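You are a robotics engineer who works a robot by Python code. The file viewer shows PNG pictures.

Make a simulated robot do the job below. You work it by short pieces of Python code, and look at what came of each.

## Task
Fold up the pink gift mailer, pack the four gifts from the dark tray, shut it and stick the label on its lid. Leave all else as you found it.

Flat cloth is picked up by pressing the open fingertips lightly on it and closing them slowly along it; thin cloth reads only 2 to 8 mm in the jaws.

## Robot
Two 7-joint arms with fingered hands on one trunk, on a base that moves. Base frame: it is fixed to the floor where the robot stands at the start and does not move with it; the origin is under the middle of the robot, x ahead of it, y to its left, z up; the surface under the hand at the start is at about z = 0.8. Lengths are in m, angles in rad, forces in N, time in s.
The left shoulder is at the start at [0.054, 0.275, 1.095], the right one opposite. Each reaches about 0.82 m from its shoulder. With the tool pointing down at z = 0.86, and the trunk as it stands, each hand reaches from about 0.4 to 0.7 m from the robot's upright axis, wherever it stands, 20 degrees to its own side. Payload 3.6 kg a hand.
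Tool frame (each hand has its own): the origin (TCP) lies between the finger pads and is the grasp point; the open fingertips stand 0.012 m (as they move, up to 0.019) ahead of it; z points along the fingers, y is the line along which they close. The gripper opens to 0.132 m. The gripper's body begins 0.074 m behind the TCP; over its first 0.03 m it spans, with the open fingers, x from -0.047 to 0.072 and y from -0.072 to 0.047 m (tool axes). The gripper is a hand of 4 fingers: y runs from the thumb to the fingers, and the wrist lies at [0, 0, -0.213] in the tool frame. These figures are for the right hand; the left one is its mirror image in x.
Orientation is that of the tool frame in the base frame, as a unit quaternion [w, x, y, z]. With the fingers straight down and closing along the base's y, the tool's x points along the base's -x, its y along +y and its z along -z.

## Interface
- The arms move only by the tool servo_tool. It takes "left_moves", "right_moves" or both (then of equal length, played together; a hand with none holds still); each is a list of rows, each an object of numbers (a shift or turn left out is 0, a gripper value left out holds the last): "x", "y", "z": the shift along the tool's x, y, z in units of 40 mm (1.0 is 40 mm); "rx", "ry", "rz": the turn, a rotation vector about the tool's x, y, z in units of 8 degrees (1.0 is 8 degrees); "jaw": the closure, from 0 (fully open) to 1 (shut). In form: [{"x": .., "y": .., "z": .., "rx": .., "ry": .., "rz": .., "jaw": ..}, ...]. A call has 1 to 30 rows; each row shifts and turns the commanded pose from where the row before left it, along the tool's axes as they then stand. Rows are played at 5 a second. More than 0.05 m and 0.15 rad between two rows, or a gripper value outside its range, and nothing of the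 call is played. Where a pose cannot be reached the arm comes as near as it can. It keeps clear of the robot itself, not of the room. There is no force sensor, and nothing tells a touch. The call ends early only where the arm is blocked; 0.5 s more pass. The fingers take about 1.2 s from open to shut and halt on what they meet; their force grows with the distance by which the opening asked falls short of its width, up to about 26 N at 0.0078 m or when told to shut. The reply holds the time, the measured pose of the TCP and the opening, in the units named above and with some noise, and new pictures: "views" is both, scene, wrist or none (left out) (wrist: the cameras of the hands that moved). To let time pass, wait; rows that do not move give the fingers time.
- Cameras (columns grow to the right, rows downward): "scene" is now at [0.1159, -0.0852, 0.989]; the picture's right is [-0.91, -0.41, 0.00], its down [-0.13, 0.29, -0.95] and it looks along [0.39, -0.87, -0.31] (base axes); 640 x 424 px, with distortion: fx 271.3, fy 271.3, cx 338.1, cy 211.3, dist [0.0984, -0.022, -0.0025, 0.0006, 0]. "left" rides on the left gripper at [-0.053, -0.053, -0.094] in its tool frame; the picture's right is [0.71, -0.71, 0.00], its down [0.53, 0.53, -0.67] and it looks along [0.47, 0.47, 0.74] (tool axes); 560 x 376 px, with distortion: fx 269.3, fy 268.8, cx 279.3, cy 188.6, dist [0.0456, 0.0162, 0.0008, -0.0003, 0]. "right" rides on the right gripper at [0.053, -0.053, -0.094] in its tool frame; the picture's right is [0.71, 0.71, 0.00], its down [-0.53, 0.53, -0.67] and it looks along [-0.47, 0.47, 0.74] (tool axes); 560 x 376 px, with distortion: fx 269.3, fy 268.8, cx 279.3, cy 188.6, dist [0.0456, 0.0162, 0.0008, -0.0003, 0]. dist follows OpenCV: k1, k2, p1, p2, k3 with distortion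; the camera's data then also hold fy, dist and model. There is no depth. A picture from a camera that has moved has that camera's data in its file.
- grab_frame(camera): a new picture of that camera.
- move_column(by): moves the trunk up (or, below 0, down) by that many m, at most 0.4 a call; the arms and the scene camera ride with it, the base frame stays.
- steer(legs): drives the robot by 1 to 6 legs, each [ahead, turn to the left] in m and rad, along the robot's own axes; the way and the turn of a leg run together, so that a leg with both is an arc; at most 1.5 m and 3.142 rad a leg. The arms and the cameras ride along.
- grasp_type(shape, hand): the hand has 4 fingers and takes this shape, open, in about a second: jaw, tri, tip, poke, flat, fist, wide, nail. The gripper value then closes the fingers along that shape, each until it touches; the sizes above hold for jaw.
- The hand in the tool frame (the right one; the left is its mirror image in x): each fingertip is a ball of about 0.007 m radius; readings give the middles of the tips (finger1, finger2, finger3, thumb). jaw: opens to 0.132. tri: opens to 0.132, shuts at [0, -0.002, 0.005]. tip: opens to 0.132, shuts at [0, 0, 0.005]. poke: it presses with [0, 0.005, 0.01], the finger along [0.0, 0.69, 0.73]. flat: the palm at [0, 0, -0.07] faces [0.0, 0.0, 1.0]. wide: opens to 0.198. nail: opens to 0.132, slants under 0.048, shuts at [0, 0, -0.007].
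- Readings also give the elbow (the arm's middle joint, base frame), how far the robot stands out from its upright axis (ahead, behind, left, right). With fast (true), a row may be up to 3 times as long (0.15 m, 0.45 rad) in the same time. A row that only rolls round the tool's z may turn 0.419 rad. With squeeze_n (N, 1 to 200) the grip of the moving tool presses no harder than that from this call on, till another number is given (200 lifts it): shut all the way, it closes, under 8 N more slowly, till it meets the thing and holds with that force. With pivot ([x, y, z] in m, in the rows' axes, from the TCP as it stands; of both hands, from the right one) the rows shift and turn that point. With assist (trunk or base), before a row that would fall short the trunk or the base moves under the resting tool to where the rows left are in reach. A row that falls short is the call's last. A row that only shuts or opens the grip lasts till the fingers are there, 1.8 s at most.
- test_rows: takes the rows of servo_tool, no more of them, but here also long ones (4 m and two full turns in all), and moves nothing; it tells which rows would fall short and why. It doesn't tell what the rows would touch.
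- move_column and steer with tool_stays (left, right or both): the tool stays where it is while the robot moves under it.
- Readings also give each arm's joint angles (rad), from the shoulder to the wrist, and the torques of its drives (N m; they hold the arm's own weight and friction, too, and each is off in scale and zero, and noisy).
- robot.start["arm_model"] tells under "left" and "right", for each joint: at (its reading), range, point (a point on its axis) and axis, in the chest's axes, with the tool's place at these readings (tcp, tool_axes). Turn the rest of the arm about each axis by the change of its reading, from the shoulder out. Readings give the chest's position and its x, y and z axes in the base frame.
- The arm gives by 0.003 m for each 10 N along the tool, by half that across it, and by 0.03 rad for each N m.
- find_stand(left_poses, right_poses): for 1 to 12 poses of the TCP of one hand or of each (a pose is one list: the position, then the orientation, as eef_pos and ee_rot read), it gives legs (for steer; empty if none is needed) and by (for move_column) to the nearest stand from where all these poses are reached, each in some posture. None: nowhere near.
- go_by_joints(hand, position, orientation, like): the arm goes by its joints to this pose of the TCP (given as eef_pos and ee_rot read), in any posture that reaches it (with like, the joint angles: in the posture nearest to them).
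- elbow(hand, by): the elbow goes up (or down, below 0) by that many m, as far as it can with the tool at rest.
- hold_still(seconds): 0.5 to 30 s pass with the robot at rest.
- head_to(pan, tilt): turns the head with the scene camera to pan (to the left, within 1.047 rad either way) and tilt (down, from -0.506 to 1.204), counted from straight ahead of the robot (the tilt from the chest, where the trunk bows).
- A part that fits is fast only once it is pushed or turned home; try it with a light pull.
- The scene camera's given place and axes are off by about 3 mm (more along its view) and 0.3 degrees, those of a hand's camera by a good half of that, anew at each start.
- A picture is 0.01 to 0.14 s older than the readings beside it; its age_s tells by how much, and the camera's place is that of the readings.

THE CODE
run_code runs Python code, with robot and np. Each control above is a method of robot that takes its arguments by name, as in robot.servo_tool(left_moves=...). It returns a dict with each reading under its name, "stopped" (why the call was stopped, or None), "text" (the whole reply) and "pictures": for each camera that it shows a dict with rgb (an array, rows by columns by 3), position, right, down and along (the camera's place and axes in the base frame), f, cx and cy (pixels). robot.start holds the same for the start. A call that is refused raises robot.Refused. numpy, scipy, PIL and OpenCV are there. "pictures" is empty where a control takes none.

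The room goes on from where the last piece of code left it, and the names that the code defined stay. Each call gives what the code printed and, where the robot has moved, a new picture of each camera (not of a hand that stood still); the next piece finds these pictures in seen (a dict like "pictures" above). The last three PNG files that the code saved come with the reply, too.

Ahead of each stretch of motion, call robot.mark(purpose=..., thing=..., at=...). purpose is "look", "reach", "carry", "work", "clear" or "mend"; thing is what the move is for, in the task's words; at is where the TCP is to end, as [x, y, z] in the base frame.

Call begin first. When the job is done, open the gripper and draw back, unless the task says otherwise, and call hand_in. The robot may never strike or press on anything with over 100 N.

Request:
begin()

```text
The code runs in /workdir/runs/start0.
time: 0.0
left_eef_pos: [0.3532, -0.026, 1.0098]
left_ee_rot: [-0.001, 0.0, 1.0, 0.001]
left_finger_gap: 0.1316
left_shape: jaw
left_fingertips: [[-0.0723, -0.0006, 0.0054], [-0.0007, 0.073, 0.0049], [0.074, -0.0007, 0.005], [-0.001, -0.0727, 0.0054]]
left_joint angles: [1.778, 0.384, -1.021, 1.679, -1.377, 1.808, 0.134]
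left_joint torques: [12.85, 5.66, 5.17, -1.66, 0.06, 0.03, -0.07]
left_elbow: [0.3621, 0.2555, 1.1517]
right_eef_pos: [0.3203, -0.363, 0.9557]
right_ee_rot: [0.001, 0.0, 1.0, 0.0]
right_finger_gap: 0.132
right_shape: jaw
right_fingertips: [[0.0717, -0.0002, 0.0055], [-0.0002, 0.0717, 0.004], [-0.0724, -0.0005, 0.0048], [-0.0004, -0.073, 0.0049]]
right_joint angles: [0.707, 1.524, -0.255, 2.302, -1.316, 1.82, 2.562]
right_joint torques: [6.91, 8.36, 4.78, -1.55, 0.12, 0.0, -0.05]
right_elbow: [0.1429, -0.578, 1.091]
trunk travel left (down, up): [-0.35, 0.326]
robot x, y, heading: [0.0004, 0.003, 0.004]
stands out: [0.434, 0.253, 0.344, 0.647]
chest position: [0.0132, -0.0006, 1.0743]
chest axes: [[0.998, 0.0, -0.0633], [0.0, 1.0, 0.0001], [0.0633, -0.0001, 0.998]]
head pan, tilt: [-1.152, 0.318]
at 0 s; pictures: scene, right, left
```

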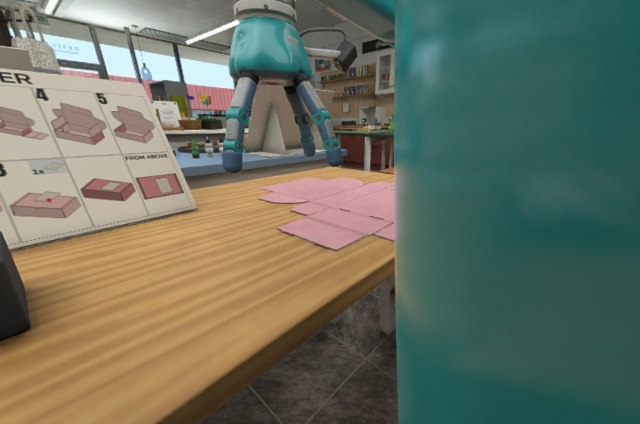

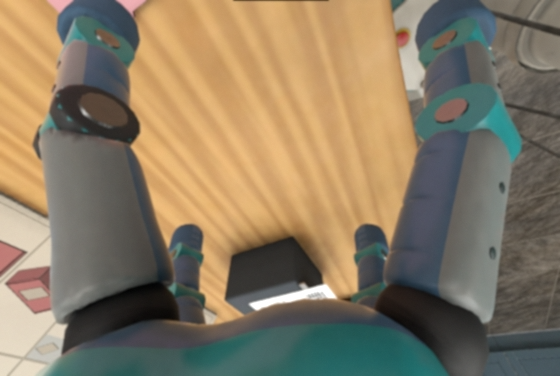

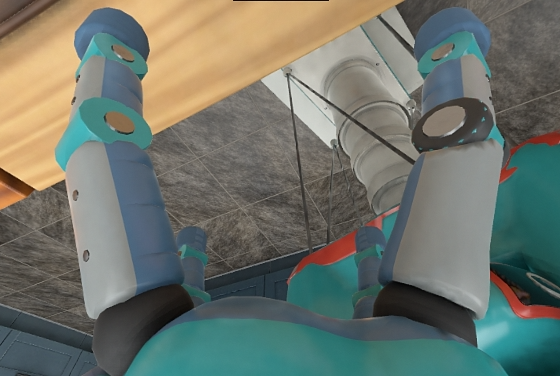

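```python
import json
s=robot.start
for k,v in s.items():
    if k=='pictures':
        for c,p in v.items():
            print(c,{kk:(vv if kk!='rgb' else vv.shape) for kk,vv in p.items()})
    else: print(k,':',v)
print([m for m in dir(robot) if not m.startswith('_')])
```

```text
stopped : None
text : time: 0.0
left_eef_pos: [0.3532, -0.026, 1.0098]
left_ee_rot: [-0.001, 0.0, 1.0, 0.001]
left_finger_gap: 0.1316
left_shape: jaw
left_fingertips: [[-0.0723, -0.0006, 0.0054], [-0.0007, 0.073, 0.0049], [0.074, -0.0007, 0.005], [-0.001, -0.0727, 0.0054]]
left_joint angles: [1.778, 0.384, -1.021, 1.679, -1.377, 1.808, 0.134]
left_joint torques: [12.85, 5.66, 5.17, -1.66, 0.06, 0.03, -0.07]
left_elbow: [0.3621, 0.2555, 1.1517]
right_eef_pos: [0.3203, -0.363, 0.9557]
right_ee_rot: [0.001, 0.0, 1.0, 0.0]
right_finger_gap: 0.132
right_shape: jaw
right_fingertips: [[0.0717, -0.0002, 0.0055], [-0.0002, 0.0717, 0.004], [-0.0724, -0.0005, 0.0048], [-0.0004, -0.073, 0.0049]]
right_joint angles: [0.707, 1.524, -0.255, 2.302, -1.316, 1.82, 2.562]
right_joint torques: [6.91, 8.36, 4.78, -1.55, 0.12, 0.0, -0.05]
right_elbow: [0.1429, -0.578, 1.091]
trunk travel left (down, up): [-0.35, 0.326]
robot x, y, heading: [0.0004, 0.003, 0.004]
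stands out: [0.434, 0.253, 0.344, 0.647]
chest position: [0.0132, -0.0006, 1.0743]
chest axes: [[0.998, 0.0, -0.0633], [0.0, 1.0, 0.0001], [0.0633, -0.0001, 0.998]]
head pan, tilt: [-1.152, 0.318]
time : 0.0
left_eef_pos : [0.3532, -0.026, 1.0098]
left_ee_rot : [-0.001, 0.0, 1.0, 0.001]
left_finger_gap : 0.1316
left_shape : jaw
left_fingertips : [[-0.0723, -0.0006, 0.0054], [-0.0007, 0.073, 0.0049], [0.074, -0.0007, 0.005], [-0.001, -0.0727, 0.0054]]
left_joint angles : [1.778, 0.384, -1.021, 1.679, -1.377, 1.808, 0.134]
left_joint torques : [12.85, 5.66, 5.17, -1.66, 0.06, 0.03, -0.07]
left_elbow : [0.3621, 0.2555, 1.1517]
right_eef_pos : [0.3203, -0.363, 0.9557]
right_ee_rot : [0.001, 0.0, 1.0, 0.0]
right_finger_gap : 0.132
right_shape : jaw
right_fingertips : [[0.0717, -0.0002, 0.0055], [-0.0002, 0.0717, 0.004], [-0.0724, -0.0005, 0.0048], [-0.0004, -0.073, 0.0049]]
right_joint angles : [0.707, 1.524, -0.255, 2.302, -1.316, 1.82, 2.562]
right_joint torques : [6.91, 8.36, 4.78, -1.55, 0.12, 0.0, -0.05]
right_elbow : [0.1429, -0.578, 1.091]
trunk travel left (down, up) : [-0.35, 0.326]
robot x, y, heading : [0.0004, 0.003, 0.004]
stands out : [0.434, 0.253, 0.344, 0.647]
chest position : [0.0132, -0.0006, 1.0743]
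chest axes : [[0.998, 0.0, -0.0633], [0.0, 1.0, 0.0001], [0.0633, -0.0001, 0.998]]
head pan, tilt : [-1.152, 0.318]
scene {'position': array([ 0.1159, -0.0852,  0.989 ]), 'right': array([-9.133e-01, -4.072e-01,  7.000e-04]), 'down': array([-0.1278,  0.2851, -0.9499]), 'along': array([ 0.3866, -0.8677, -0.3124]), 'f': 271.3, 'cx': 338.1, 'cy': 211.3, 'fy': 271.3, 'dist': array([ 0.0984, -0.022 , -0.0025,  0.0006,  0.    ]), 'model': 'radial', 'age_s': 0.043, 'rgb': (424, 640, 3)}
right {'position': array([ 0.2656, -0.4158,  1.0483]), 'right': array([-7.073e-01,  7.069e-01,  7.000e-04]), 'down': array([0.5262, 0.5258, 0.6684]), 'along': array([ 0.472 ,  0.4732, -0.7438]), 'f': 269.3, 'cx': 279.3, 'cy': 188.6, 'fy': 268.8, 'dist': array([ 0.0456,  0.0162,  0.0008, -0.0003,  0.    ]), 'model': 'radial', 'age_s': 0.046, 'rgb': (376, 560, 3)}
left {'position': array([ 0.4074, -0.0791,  1.1043]), 'right': array([-7.061e-01, -7.081e-01,  6.000e-04]), 'down': array([-0.5265,  0.5257,  0.6682]), 'along': array([-0.4734,  0.4715, -0.7441]), 'f': 269.3, 'cx': 279.3, 'cy': 188.6, 'fy': 268.8, 'dist': array([ 0.0456,  0.0162,  0.0008, -0.0003,  0.    ]), 'model': 'radial', 'age_s': 0.022, 'rgb': (376, 560, 3)}
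arm_model : {'left': {'at': [1.77867, 0.38432, -1.02032, 1.67988, -1.37776, 1.80816, 0.13352], 'range': [[-1.15192, 2.96706], [-0.40143, 2.56563], [-2.56563, 2.56563], [0.03491, 2.51327], [-2.86234, 2.86234], [-2.00713, 2.00713], [-3.00197, 3.00197]], 'point': [[0.019, 0.2146, 0.0014], [0.0387, 0.2755, 0.0246], [0.1299, 0.2773, 0.0454], [0.3417, 0.2535, 0.1013], [0.3566, 0.1622, 0.1294], [0.3285, -0.0265, 0.1737], [0.332, -0.0265, 0.1188]], 'axis': [[0.0002, -0.9554, -0.2955], [-0.2071, -0.2891, 0.9346], [-0.9748, -0.0197, -0.2221], [0.2197, -0.2542, -0.9419], [0.1438, 0.9634, -0.2265], [0.9891, -0.1328, 0.0628], [-0.0634, 0.0, 0.998]], 'slides': [False, False, False, False, False, False, False], 'tcp': [0.342, -0.0265, -0.0387], 'tool_axes': [[-0.998, -0.0004, -0.0634], [-0.0004, 1.0, 0.0], [0.0634, 0.0, -0.998]]}, 'right': {'at': [0.70703, 1.52315, -0.25395, 2.30174, -1.31615, 1.82108, 2.56145], 'range': [[-1.15192, 2.96706], [-0.40143, 2.56563], [-2.56563, 2.56563], [0.03491, 2.51327], [-2.86234, 2.86234], [-2.00713, 2.00713], [-3.00197, 3.00197]], 'point': [[0.019, -0.2145, 0.0015], [0.0321, -0.2811, 0.0061], [0.0528, -0.3724, 0.0089], [0.1271, -0.579, 0.0274], [0.1966, -0.5213, 0.0618], [0.2973, -0.3626, 0.1168], [0.3008, -0.3626, 0.0619]], 'axis': [[-0.0002, -0.9553, 0.2956], [-0.7598, -0.192, -0.6211], [0.2213, -0.9747, 0.0306], [-0.4008, -0.0623, 0.9141], [0.5142, 0.8104, 0.2807], [-0.8348, 0.5481, -0.0531], [0.0634, -0.0001, -0.998]], 'slides': [False, False, False, False, False, False, False], 'tcp': [0.3108, -0.3626, -0.0957], 'tool_axes': [[-0.998, -0.0001, -0.0634], [-0.0001, 1.0, -0.0001], [0.0634, -0.0001, -0.998]]}}
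['Refused', 'start']
at 0 s; pictures: none, as the robot has not moved
```

```python
import cv2, numpy as np
from PIL import Image
from scipy.spatial.transform import Rotation as Rot
np.set_printoptions(precision=4,suppress=True,linewidth=160)
def K(p): return np.array([[p['f'],0,p['cx']],[0,p.get('fy',p['f']),p['cy']],[0,0,1.]])
def ray(p,u,v):
    x=cv2.undistortPointsIter(np.array([[[u,v]]],float),K(p),np.array(p['dist'],float),None,None,(3,50,1e-9))[0,0]
    d=x[0]*np.array(p['right'])+x[1]*np.array(p['down'])+np.array(p['along'])
    return d/np.linalg.norm(d)
def onz(p,u,v,z=0.8):
    d=ray(p,u,v);o=np.array(p['position']);return o+d*(z-o[2])/d[2]
def proj(p,P):
    P=np.atleast_2d(np.array(P,float))-np.array(p['position'])
    c=np.stack([P@p['right'],P@p['down'],P@p['along']],1)
    x=c[:,0]/c[:,2];y=c[:,1]/c[:,2];k1,k2,p1,p2,k3=p['dist']
    r2=x*x+y*y;f=1+k1*r2+k2*r2**2+k3*r2**3
    xd=x*f+2*p1*x*y+p2*(r2+2*x*x);yd=y*f+p1*(r2+2*y*y)+2*p2*x*y
    out=np.stack([xd*p['f']+p['cx'],yd*p.get('fy',p['f'])+p['cy']],1)
    out[(c[:,2]<=0.005)|(r2>3.2)]=-1e4
    return out
def tri(obs):
    A=np.zeros((3,3));b=np.zeros(3)
    for p,u,v in obs:
        d=ray(p,u,v);M=np.eye(3)-np.outer(d,d);A+=M;b+=M@np.array(p['position'])
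    X=np.linalg.solve(A,b)
    return X,[np.round(proj(p,X)[0]-[u,v],1) for p,u,v in obs]
def crop(p,x0,y0,x1,y1,s,name):
    im=p['rgb'] if isinstance(p,dict) else p
    c=cv2.resize(np.ascontiguousarray(im[y0:y1,x0:x1]),None,fx=s,fy=s,interpolation=cv2.INTER_CUBIC)
    Image.fromarray(c).save(name)
def ortho(p,x0,x1,y0,y1,z,res,name=None,grid=0.05):
    # top view: up = +x, left = +y
    xs=np.arange(x1,x0,-res);ys=np.arange(y1,y0,-res)
    X,Y=np.meshgrid(xs,ys,indexing='ij')
    uv=proj(p,np.stack([X.ravel(),Y.ravel(),np.full(X.size,z)],1)).reshape(X.shape+(2,)).astype(np.float32)
    im=cv2.remap(np.ascontiguousarray(p['rgb']),uv[...,0],uv[...,1],cv2.INTER_CUBIC)
    if grid:
        for x in np.arange(np.ceil(x0/grid)*grid,x1,grid):
            r=int(round((x1-x)/res));im[r:r+1,::4]=(0,0,255);cv2.putText(im,'%.2f'%x,(2,r-2),0,0.4,(0,0,255),1)
        for y in np.arange(np.ceil(y0/grid)*grid,y1,grid):
            c=int(round((y1-y)/res));im[::4,c:c+1]=(0,0,255);cv2.putText(im,'%.2f'%y,(c+2,12),0,0.4,(0,0,255),1)
    if name: Image.fromarray(im).save(name)
    return im
p0=robot.start['pictures']['scene']
for uv in [(160,424),(395,268),(278,228),(337,250),(260,198),(263,187),(197,209),(20,248),(30,330)]:
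    print(uv,onz(p0,*uv))
ortho(p0,0,0.9,-1.4,0,0.8,0.0015,'o.png',0.1)
crop(p0,0,60,210,260,4,'c.png')
```

```text
(160, 424) [ 0.2754 -0.1612  0.8   ]
(395, 268) [ 0.179  -0.4166  0.8   ]
(278, 228) [ 0.4116 -0.4727  0.8   ]
(337, 250) [ 0.273  -0.4336  0.8   ]
(260, 198) [ 0.5793 -0.6277  0.8   ]
(263, 187) [ 0.6527 -0.7316  0.8   ]
(197, 209) [ 0.6429 -0.4953  0.8   ]
(20, 248) [ 0.7072 -0.2552  0.8   ]
(30, 330) [ 0.465  -0.1733  0.8   ]
at 0 s; pictures: o.png, c.png
```

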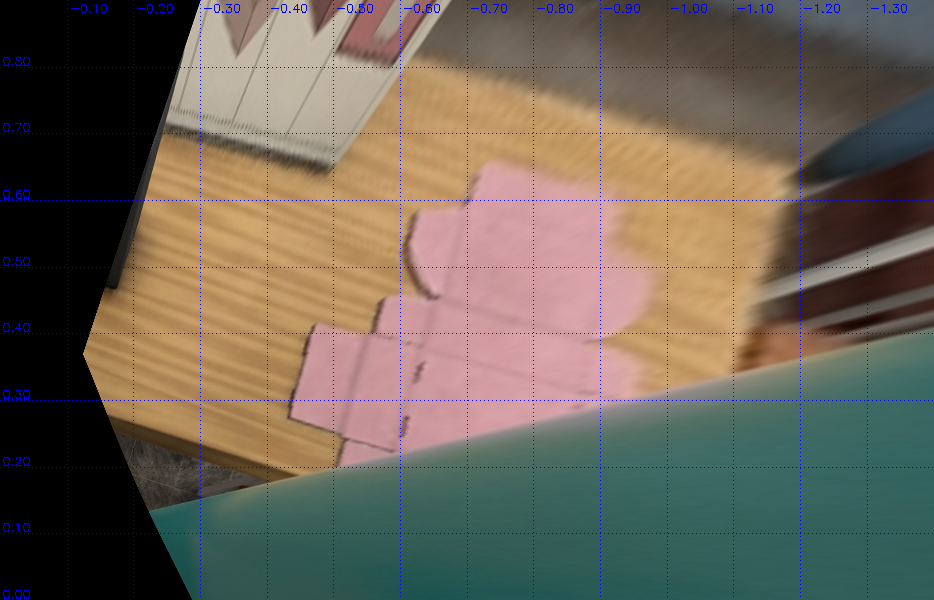

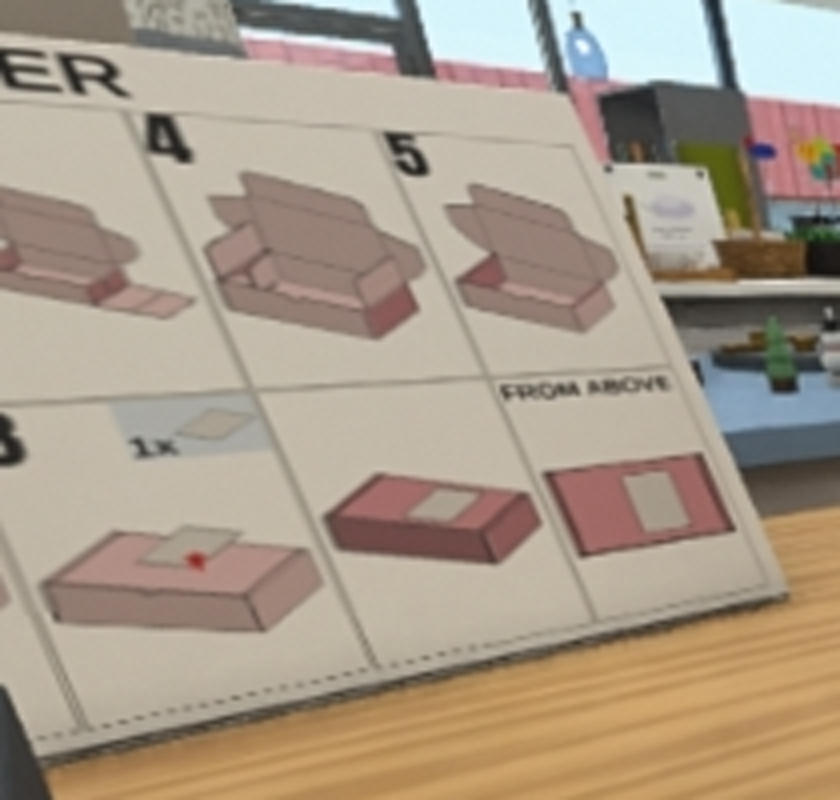

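```python
robot.mark(purpose="look",thing="the table with the mailer, tray and label",at=[0.32,-0.363,1.24])
r=robot.move_column(by=0.28)
print(r['text'])
r1=robot.head_to(pan=-0.1,tilt=0.7)
pA=r1['pictures']['scene']
print(r1['text'])
crop(pA,0,0,640,424,2,'a.png')
```

```text
time: 4.0
left_eef_pos: [0.3537, -0.0268, 1.2883]
left_ee_rot: [-0.002, 0.0, 1.0, 0.001]
left_finger_gap: 0.1316
left_shape: jaw
left_fingertips: [[-0.0723, -0.0006, 0.0054], [-0.0007, 0.073, 0.0049], [0.074, -0.0007, 0.005], [-0.001, -0.0727, 0.0054]]
left_joint angles: [1.77, 0.4, -1.107, 1.637, -1.337, 1.73, 0.068]
left_joint torques: [12.66, 6.62, 5.39, -1.53, 0.05, 0.01, -0.01]
left_elbow: [0.3438, 0.2589, 1.4511]
right_eef_pos: [0.3186, -0.3629, 1.2339]
right_ee_rot: [0.0, 0.0, 1.0, 0.0]
right_finger_gap: 0.132
right_shape: jaw
right_fingertips: [[0.0717, -0.0002, 0.0055], [-0.0002, 0.0717, 0.004], [-0.0724, -0.0005, 0.0048], [-0.0004, -0.073, 0.0049]]
right_joint angles: [0.785, 1.539, -0.445, 2.267, -1.33, 1.758, 2.531]
right_joint torques: [7.96, 7.74, 5.04, -1.93, 0.23, 0.1, -0.04]
right_elbow: [0.1313, -0.5772, 1.3872]
trunk travel left (down, up): [-0.63, 0.046]
robot x, y, heading: [0.0004, 0.003, 0.004]
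stands out: [0.435, 0.253, 0.347, 0.643]
chest position: [0.0003, 0.0015, 1.3546]
chest axes: [[1.0, 0.0, -0.0013], [0.0, 1.0, 0.0001], [0.0013, -0.0001, 1.0]]
head pan, tilt: [-1.152, 0.318]
time: 5.7
left_eef_pos: [0.3542, -0.0262, 1.2894]
left_ee_rot: [-0.002, 0.0, 1.0, 0.001]
left_finger_gap: 0.1316
left_shape: jaw
left_fingertips: [[-0.0723, -0.0006, 0.0054], [-0.0007, 0.073, 0.0049], [0.074, -0.0007, 0.005], [-0.001, -0.0727, 0.0054]]
left_joint angles: [1.77, 0.4, -1.105, 1.637, -1.337, 1.731, 0.068]
left_joint torques: [12.99, 5.74, 5.48, -1.59, 0.02, -0.05, -0.06]
left_elbow: [0.3438, 0.2589, 1.4511]
right_eef_pos: [0.3194, -0.3626, 1.2351]
right_ee_rot: [0.0, 0.0, 1.0, 0.0]
right_finger_gap: 0.132
right_shape: jaw
right_fingertips: [[0.0717, -0.0002, 0.0055], [-0.0002, 0.0717, 0.004], [-0.0724, -0.0005, 0.0048], [-0.0004, -0.073, 0.0049]]
right_joint angles: [0.787, 1.538, -0.447, 2.264, -1.332, 1.761, 2.531]
right_joint torques: [7.69, 7.89, 4.92, -1.73, 0.13, 0.02, -0.04]
right_elbow: [0.1329, -0.5772, 1.3929]
trunk travel left (down, up): [-0.63, 0.046]
robot x, y, heading: [0.0004, 0.003, 0.004]
stands out: [0.435, 0.252, 0.347, 0.643]
chest position: [0.0003, 0.0015, 1.3547]
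chest axes: [[1.0, 0.0, -0.0013], [0.0, 1.0, 0.0001], [0.0013, -0.0001, 1.0]]
head pan, tilt: [-0.099, 0.702]
at 6 s; pictures: scene, right, left, a.png
```

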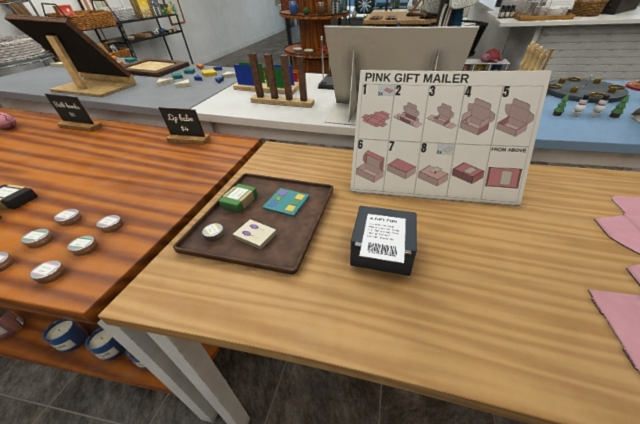

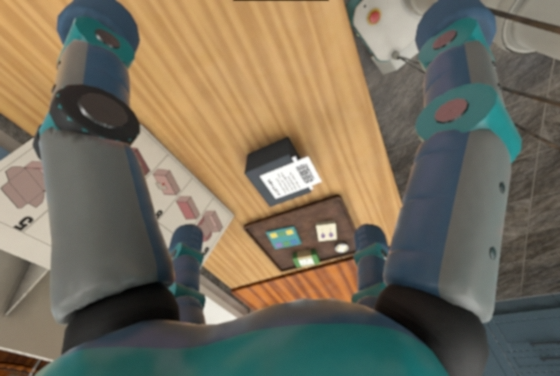

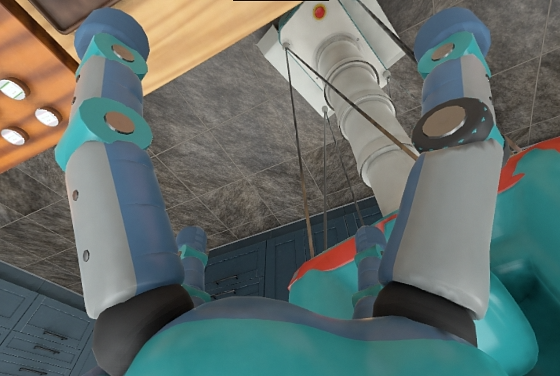

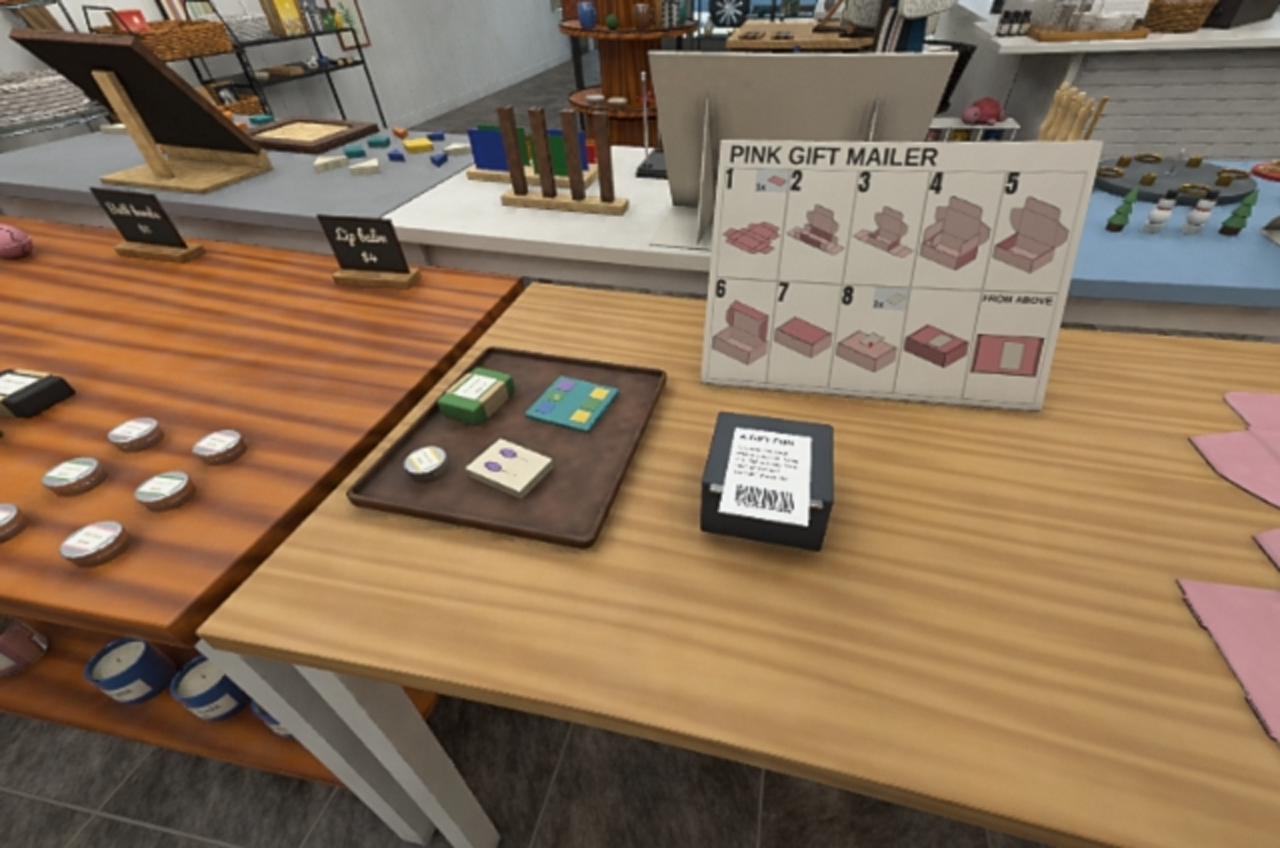

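```python
def avg(cam,n=6):
    ps=[robot.grab_frame(camera=cam)['pictures'][cam] for i in range(n)]
    p=dict(ps[-1]);p['rgb']=np.mean([q['rgb'].astype(float) for q in ps],0).round().astype(np.uint8)
    for k in ['position','right','down','along']: p[k]=np.mean([q[k] for q in ps],0)
    return p
pA=avg('scene')
print({k:v for k,v in pA.items() if k!='rgb'})
crop(pA,345,65,555,210,6,'card.png')
crop(pA,165,160,430,290,5,'tray.png')
robot.mark(purpose="look",thing="the pink gift mailer",at=[0.32,-0.363,1.24])
r1=robot.head_to(pan=-1.04,tilt=0.7)
pB=avg('scene')
print({k:v for k,v in pB.items() if k!='rgb'})
ortho(pB,0,0.8,-1.2,-0.3,0.8,0.001,'o.png',0.1);
```

```text
{'position': array([ 0.1605, -0.0084,  1.2406]), 'right': array([-0.0987, -0.9951,  0.    ]), 'down': array([-0.6423,  0.0637, -0.7638]), 'along': array([ 0.7601, -0.0754, -0.6454]), 'f': 271.3, 'cx': 338.1, 'cy': 211.3, 'fy': 271.3, 'dist': array([ 0.0984, -0.022 , -0.0025,  0.0006,  0.    ]), 'model': 'radial', 'age_s': 0.018}
{'position': array([ 0.119 , -0.0732,  1.2406]), 'right': array([-0.8618, -0.5072,  0.0006]), 'down': array([-0.3277,  0.5558, -0.7641]), 'along': array([ 0.3872, -0.6587, -0.6452]), 'f': 271.3, 'cx': 338.1, 'cy': 211.3, 'fy': 271.3, 'dist': array([ 0.0984, -0.022 , -0.0025,  0.0006,  0.    ]), 'model': 'radial', 'age_s': 0.023}
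at 7 s; pictures: scene, card.png, tray.png, o.png
```

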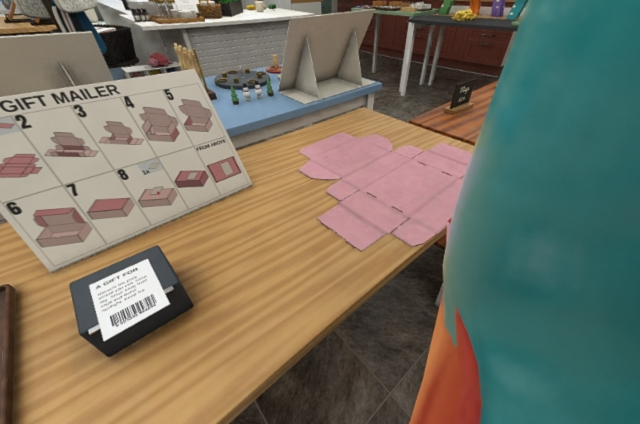

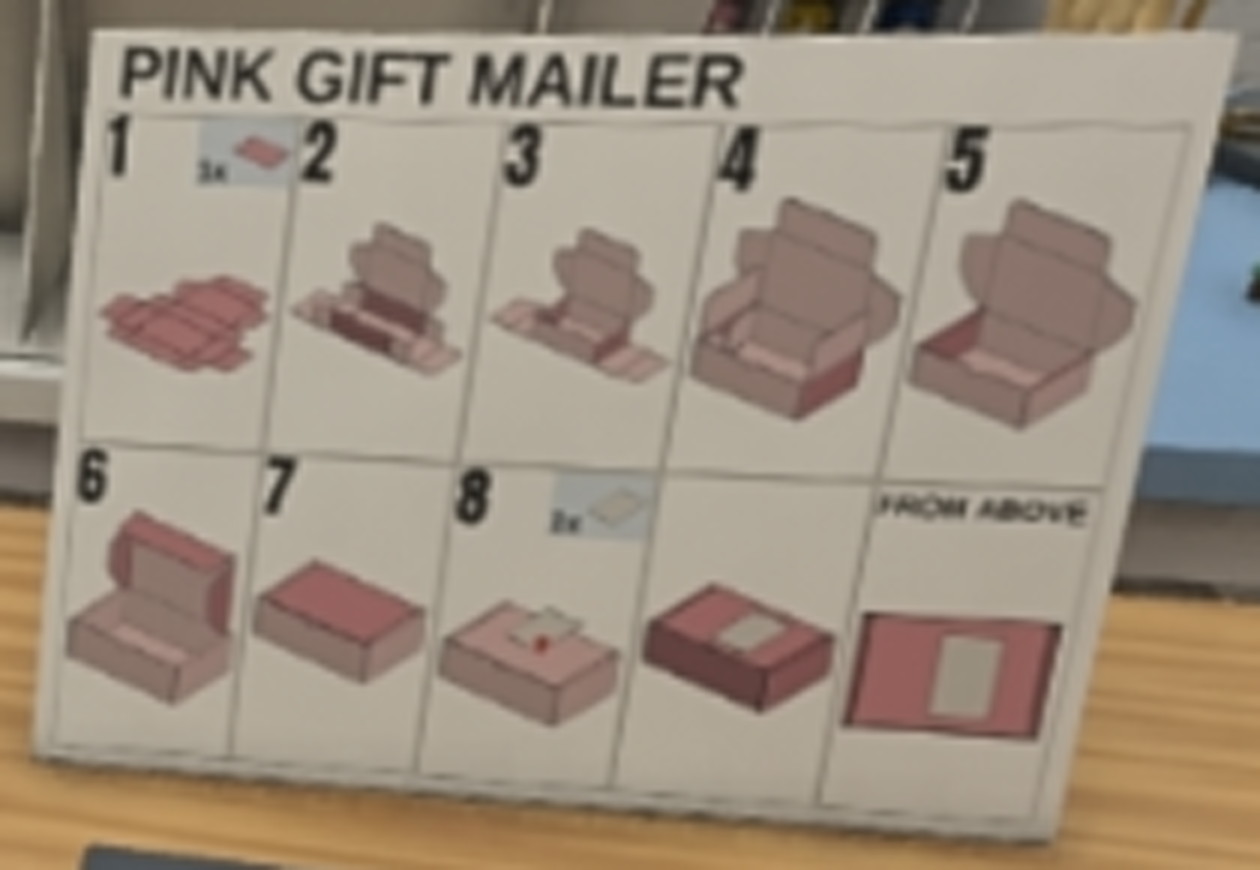

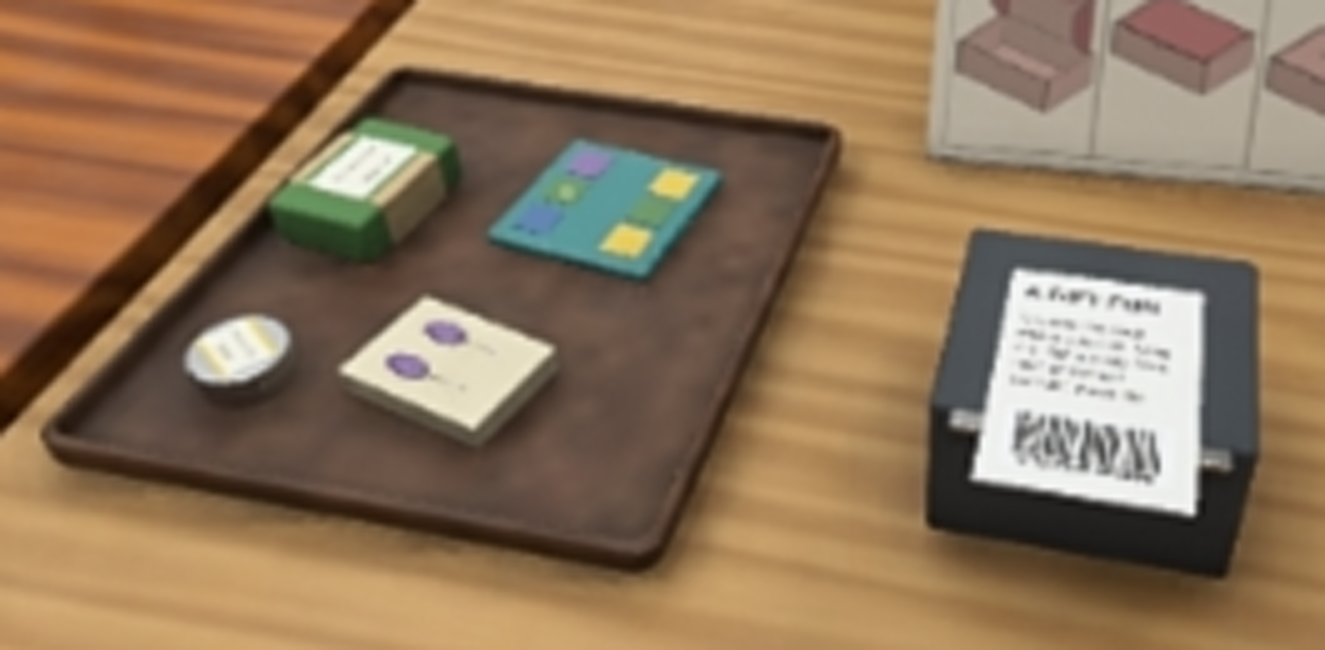

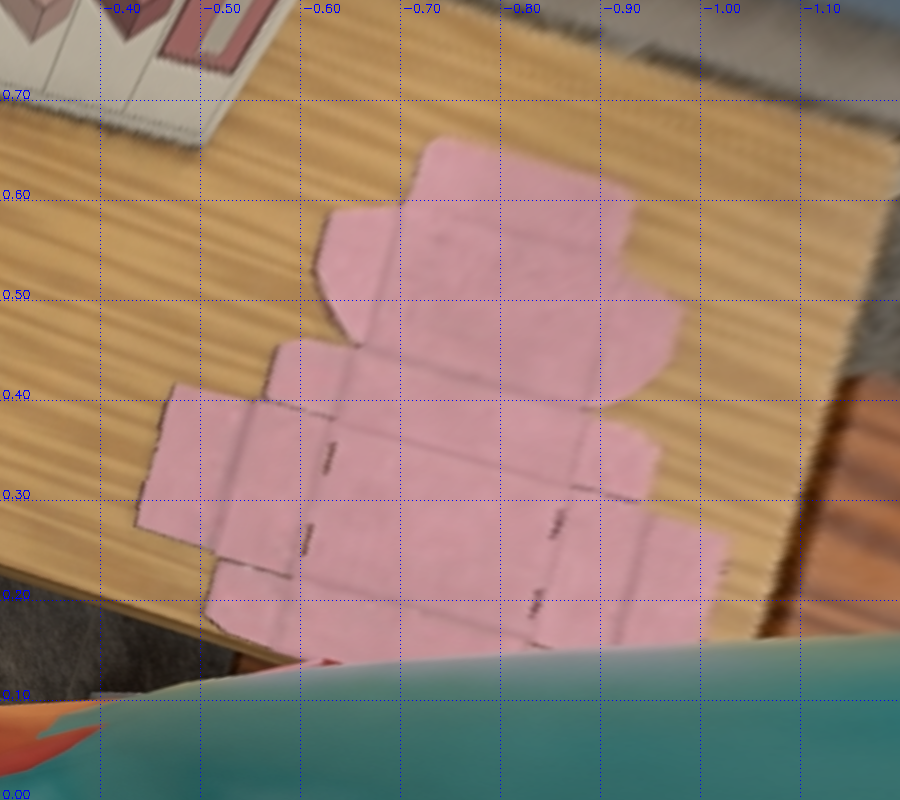

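```python
crop(p0,250,165,400,260,8,'a.png')
crop(pB,290,120,480,260,7,'b.png')
ortho(pA,0.2,1.0,-0.6,0.6,0.8,0.001,'o.png',0.1);
for uv in [(100,318),(540,423),(265,141),(639,170),(300,365)]: print(uv,onz(pA,*uv))
for uv in [(222,423),(440,240),(378,110),(230,152)]: print(uv,onz(pB,*uv))
```

```text
(100, 318) [0.4462 0.3567 0.8   ]
(540, 423) [ 0.2425 -0.2715  0.8   ]
(265, 141) [1.09   0.1607 0.8   ]
(639, 170) [ 0.7708 -0.9092  0.8   ]
(300, 365) [0.3333 0.0313 0.8   ]
(222, 423) [ 0.2987 -0.088   0.8   ]
(440, 240) [ 0.1395 -0.5523  0.8   ]
(378, 110) [ 0.5814 -1.2036  0.8   ]
(230, 152) [ 0.8452 -0.6028  0.8   ]
at 7 s; pictures: a.png, b.png, o.png
```

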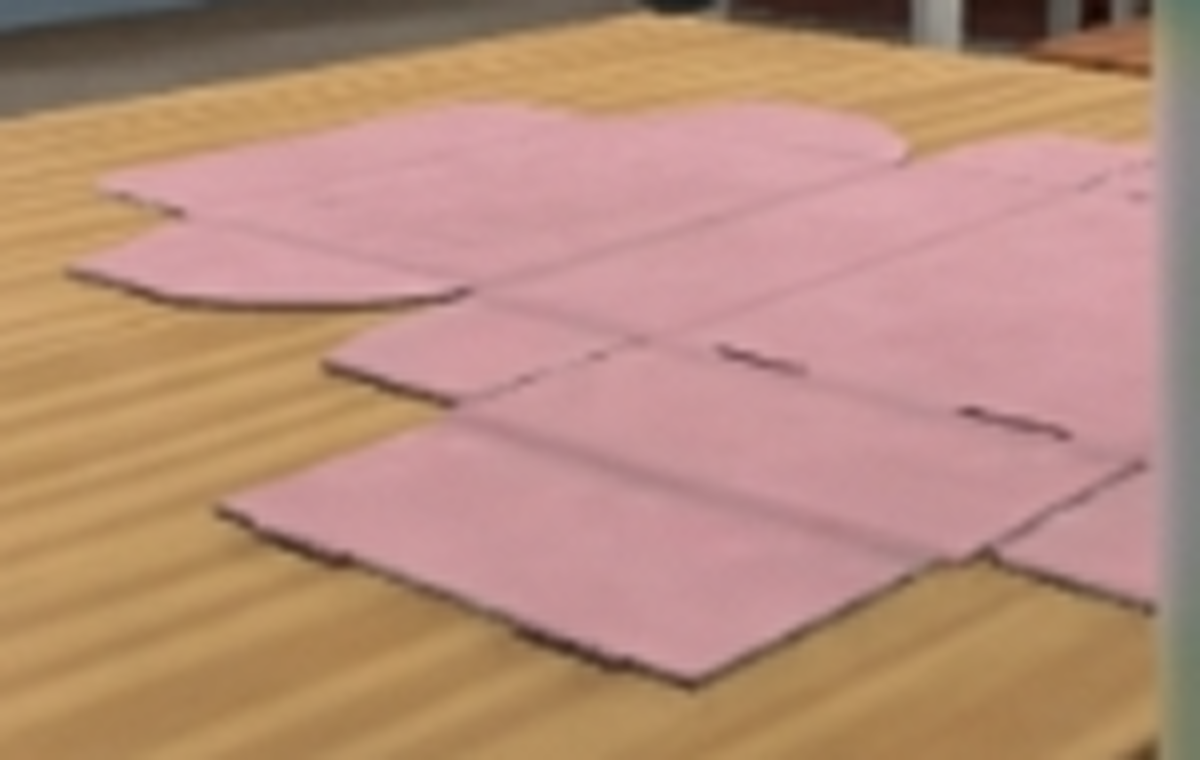

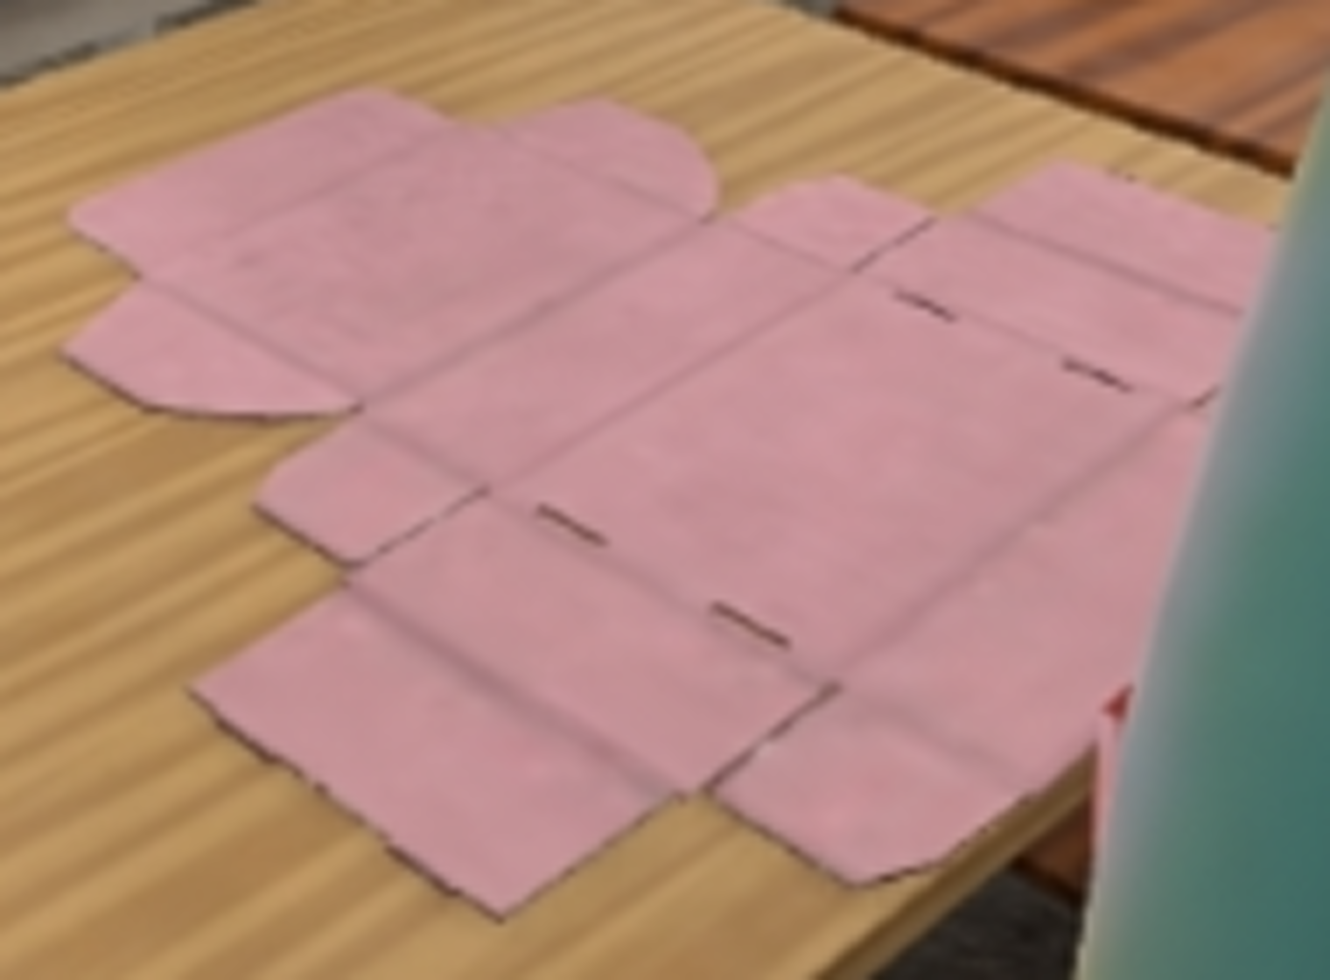

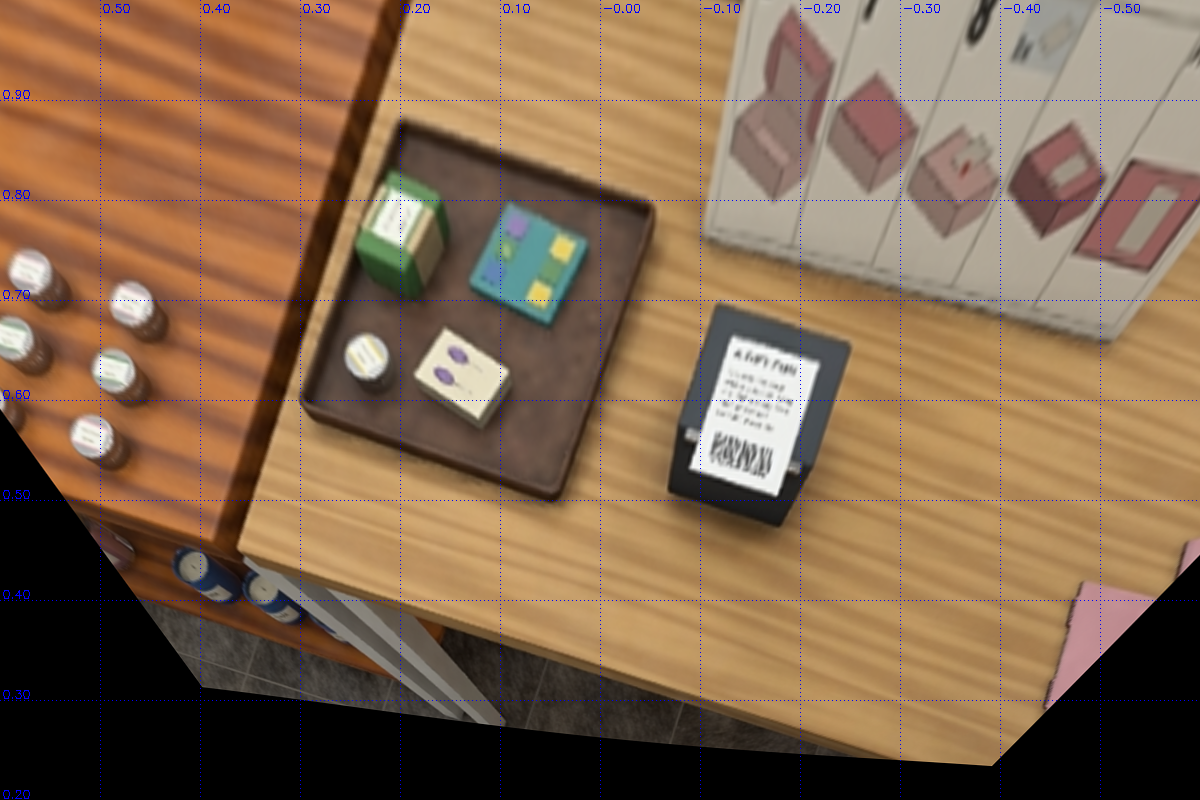

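```python
crop(p0,205,0,375,185,6,'a.png')
pl=seen.get('left') if 'left' in seen else None
pL=robot.grab_frame(camera='left')['pictures']['left']
pR=robot.grab_frame(camera='right')['pictures']['right']
for uv in [(205,280),(290,262),(350,232),(140,310),(50,290),(0,270)]: print(uv,onz(pL,*uv,z=0))
ortho(pL,-1.5,0.6,-1.2,1.2,0.0,0.003,'b.png',0.2);
ortho(pR,-1.5,0.6,-1.8,0.6,0.0,0.003,'c.png',0.2);
```

```text
(205, 280) [-0.8123  2.164   0.    ]
(290, 262) [-1.1799  1.3648  0.    ]
(350, 232) [-1.2087  0.7279  0.    ]
(140, 310) [-0.6645  3.1794  0.    ]
(50, 290) [0.1645 3.3093 0.    ]
(0, 270) [0.5689 3.1812 0.    ]
at 7 s; pictures: a.png, b.png, c.png
```

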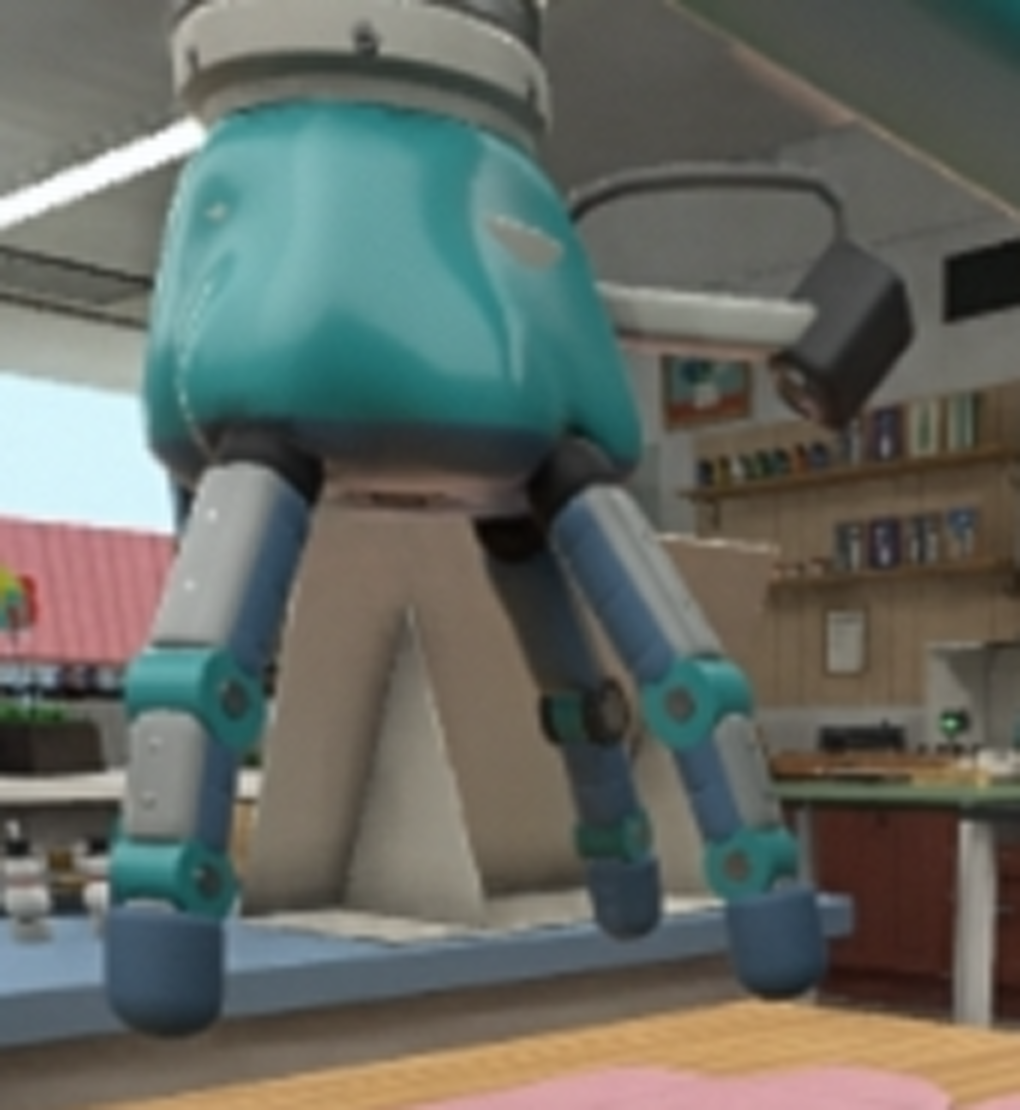

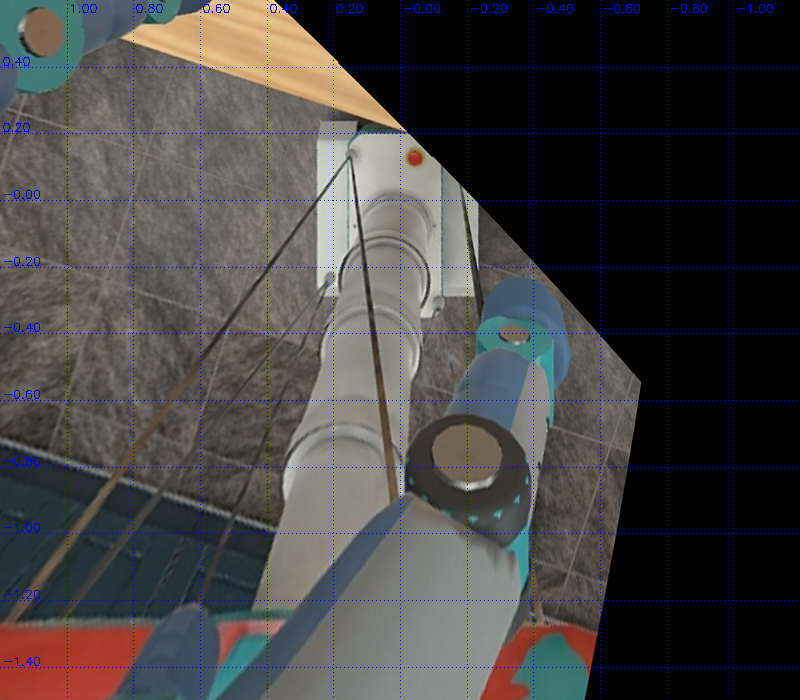

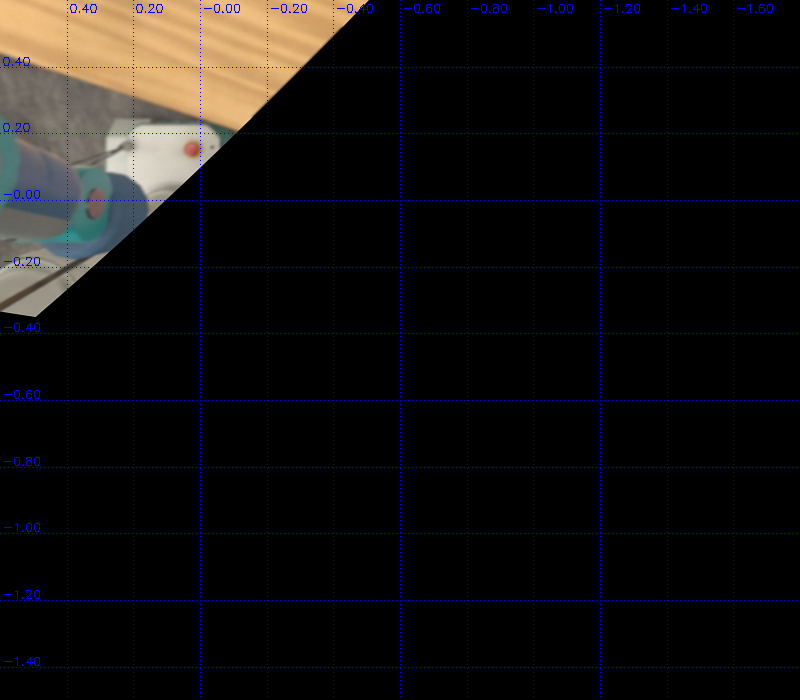

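```python
AM=robot.start['arm_model']
def rotm(a,t):
    a=np.array(a,float);a/=np.linalg.norm(a);Kx=np.array([[0,-a[2],a[1]],[a[2],0,-a[0]],[-a[1],a[0],0]])
    return np.eye(3)+np.sin(t)*Kx+(1-np.cos(t))*Kx@Kx
def fk(h,q):
    m=AM[h];R=np.eye(3);t=np.zeros(3);P=[];A=[]
    for i in range(7):
        p=R@np.array(m['point'][i])+t;a=R@np.array(m['axis'][i]);P.append(p);A.append(a/np.linalg.norm(a))
        Ri=rotm(a,q[i]-m['at'][i]);R=Ri@R;t=Ri@(t-p)+p
    return R@np.array(m['tcp'])+t,R@np.array(m['tool_axes']).T,np.array(P),np.array(A)
def ik(h,p,R,q0,it=60):
    q=np.array(q0,float);rg=np.array(AM[h]['range']);lo=rg[:,0]+0.04;hi=rg[:,1]-0.04
    for i in range(it):
        pp,RR,P,A=fk(h,q)
        e=np.r_[p-pp,0.3*Rot.from_matrix(R@RR.T).as_rotvec()]
        if np.linalg.norm(e)<3e-4:break
        J=np.r_[np.cross(A,pp-P).T,0.3*A.T]
        dq=J.T@np.linalg.solve(J@J.T+1e-4*np.eye(6),e)
        blk=((q<=lo+1e-6)&(dq<0))|((q>=hi-1e-6)&(dq>0))
        if blk.any():
            J[:,blk]=0;dq=J.T@np.linalg.solve(J@J.T+1e-4*np.eye(6),e)
        dq*=min(1,0.3/np.abs(dq).max().clip(1e-9));q=np.clip(q+dq,lo,hi)
    return q,np.linalg.norm(e)
def q2R(q): return Rot.from_quat([q[1],q[2],q[3],q[0]]).as_matrix()
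def R2q(R):
    q=Rot.from_matrix(R).as_quat();return [q[3],q[0],q[1],q[2]]
r=r1
for h in ['left','right']:
    C=np.array(r['chest axes']).T;c=np.array(r['chest position'])
    p,R,P,A=fk(h,r[h+'_joint angles']);print(c+C@p,r[h+'_eef_pos'],(C@R).round(3));print(c+P@C.T)
D=np.diag([-1.,1,-1])
for cz in [1.075,1.15,1.25,1.35]:
    print('chest z',cz)
    for y in [-0.3,-0.15,0,0.12]:
        s=''
        for x in np.arange(0.2,0.9,0.05):
            q,e=ik('right',np.array([x,y,0.81-cz]),D,[1.0,0.8,-0.5,1.5,-1.3,1.5,1.5])
            s+=' %.2f'%x if e<1e-3 else '  -- '
        print(y,s)
```

```text
[ 0.3527 -0.0246  1.2918] [0.3542, -0.0262, 1.2894] [[-1.    -0.001 -0.001]
 [-0.001  1.    -0.   ]
 [ 0.001 -0.    -1.   ]]
[[ 0.0193  0.2161  1.3561]
 [ 0.0391  0.277   1.3791]
 [ 0.1303  0.2805  1.3994]
 [ 0.3433  0.26    1.452 ]
 [ 0.3657  0.1684  1.4734]
 [ 0.3528 -0.0245  1.5046]
 [ 0.3528 -0.0246  1.4496]]
[ 0.3176 -0.3614  1.2364] [0.3194, -0.3626, 1.2352] [[-1.     0.002 -0.001]
 [ 0.002  1.    -0.001]
 [ 0.001 -0.001 -1.   ]]
[[ 0.0193 -0.213   1.3562]
 [ 0.0336 -0.2793  1.3618]
 [ 0.0552 -0.3702  1.3672]
 [ 0.1328 -0.5753  1.3886]
 [ 0.2073 -0.5186  1.4126]
 [ 0.3179 -0.3612  1.4493]
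 [ 0.3178 -0.3612  1.3943]]
chest z 1.075
-0.3   --   --  0.30 0.35 0.40 0.45 0.50 0.55 0.60  --   --   --   --   -- 
-0.15   --   --   --  0.35 0.40 0.45 0.50 0.55 0.60  --   --   --   --   -- 
0   --   --   --   --  0.40 0.45 0.50 0.55  --   --   --   --   --   -- 
0.12   --   --   --  0.35 0.40 0.45  --   --   --   --   --   --   --   -- 
chest z 1.15
-0.3   --  0.25 0.30 0.35 0.40 0.45 0.50 0.55 0.60  --   --   --   --   -- 
-0.15   --   --  0.30 0.35 0.40 0.45 0.50 0.55 0.60  --   --   --   --   -- 
0   --   --   --  0.35 0.40 0.45 0.50 0.55  --   --   --   --   --   -- 
0.12   --   --  0.30 0.35 0.40 0.45  --   --   --   --   --   --   --   -- 
chest z 1.25
-0.3  0.20 0.25 0.30 0.35 0.40 0.45 0.50 0.55  --   --   --   --   --   -- 
-0.15  0.20 0.25 0.30 0.35 0.40 0.45 0.50 0.55  --   --   --   --   --   -- 
0  0.20 0.25 0.30 0.35 0.40 0.45 0.50  --   --   --   --   --   --   -- 
0.12   --  0.25 0.30 0.35 0.40  --   --   --   --   --   --   --   --   -- 
chest z 1.35
-0.3  0.20 0.25 0.30 0.35 0.40 0.45 0.50  --   --   --   --   --   --   -- 
-0.15  0.20 0.25 0.30 0.35 0.40 0.45 0.50  --   --   --   --   --   --   -- 
0  0.20 0.25 0.30 0.35 0.40 0.45  --   --   --   --   --   --   --   -- 
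0.12  0.20 0.25 0.30  --   --   --   --   --   --   --   --   --   --   --
at 7 s; pictures: none, as the robot has not moved
```

```python
robot.mark(purpose="reach",thing="the pink gift mailer",at=[0.2,-0.72,1.24])
r=robot.head_to(pan=0.0,tilt=0.95)
r=robot.steer(legs=[[0,-1.82]])
print(r['robot x, y, heading'],r['stopped'])
pC=avg('scene',3)
```

```text
[0.0687, -0.0192, -1.83] None
at 15 s; pictures: scene, right, left
```

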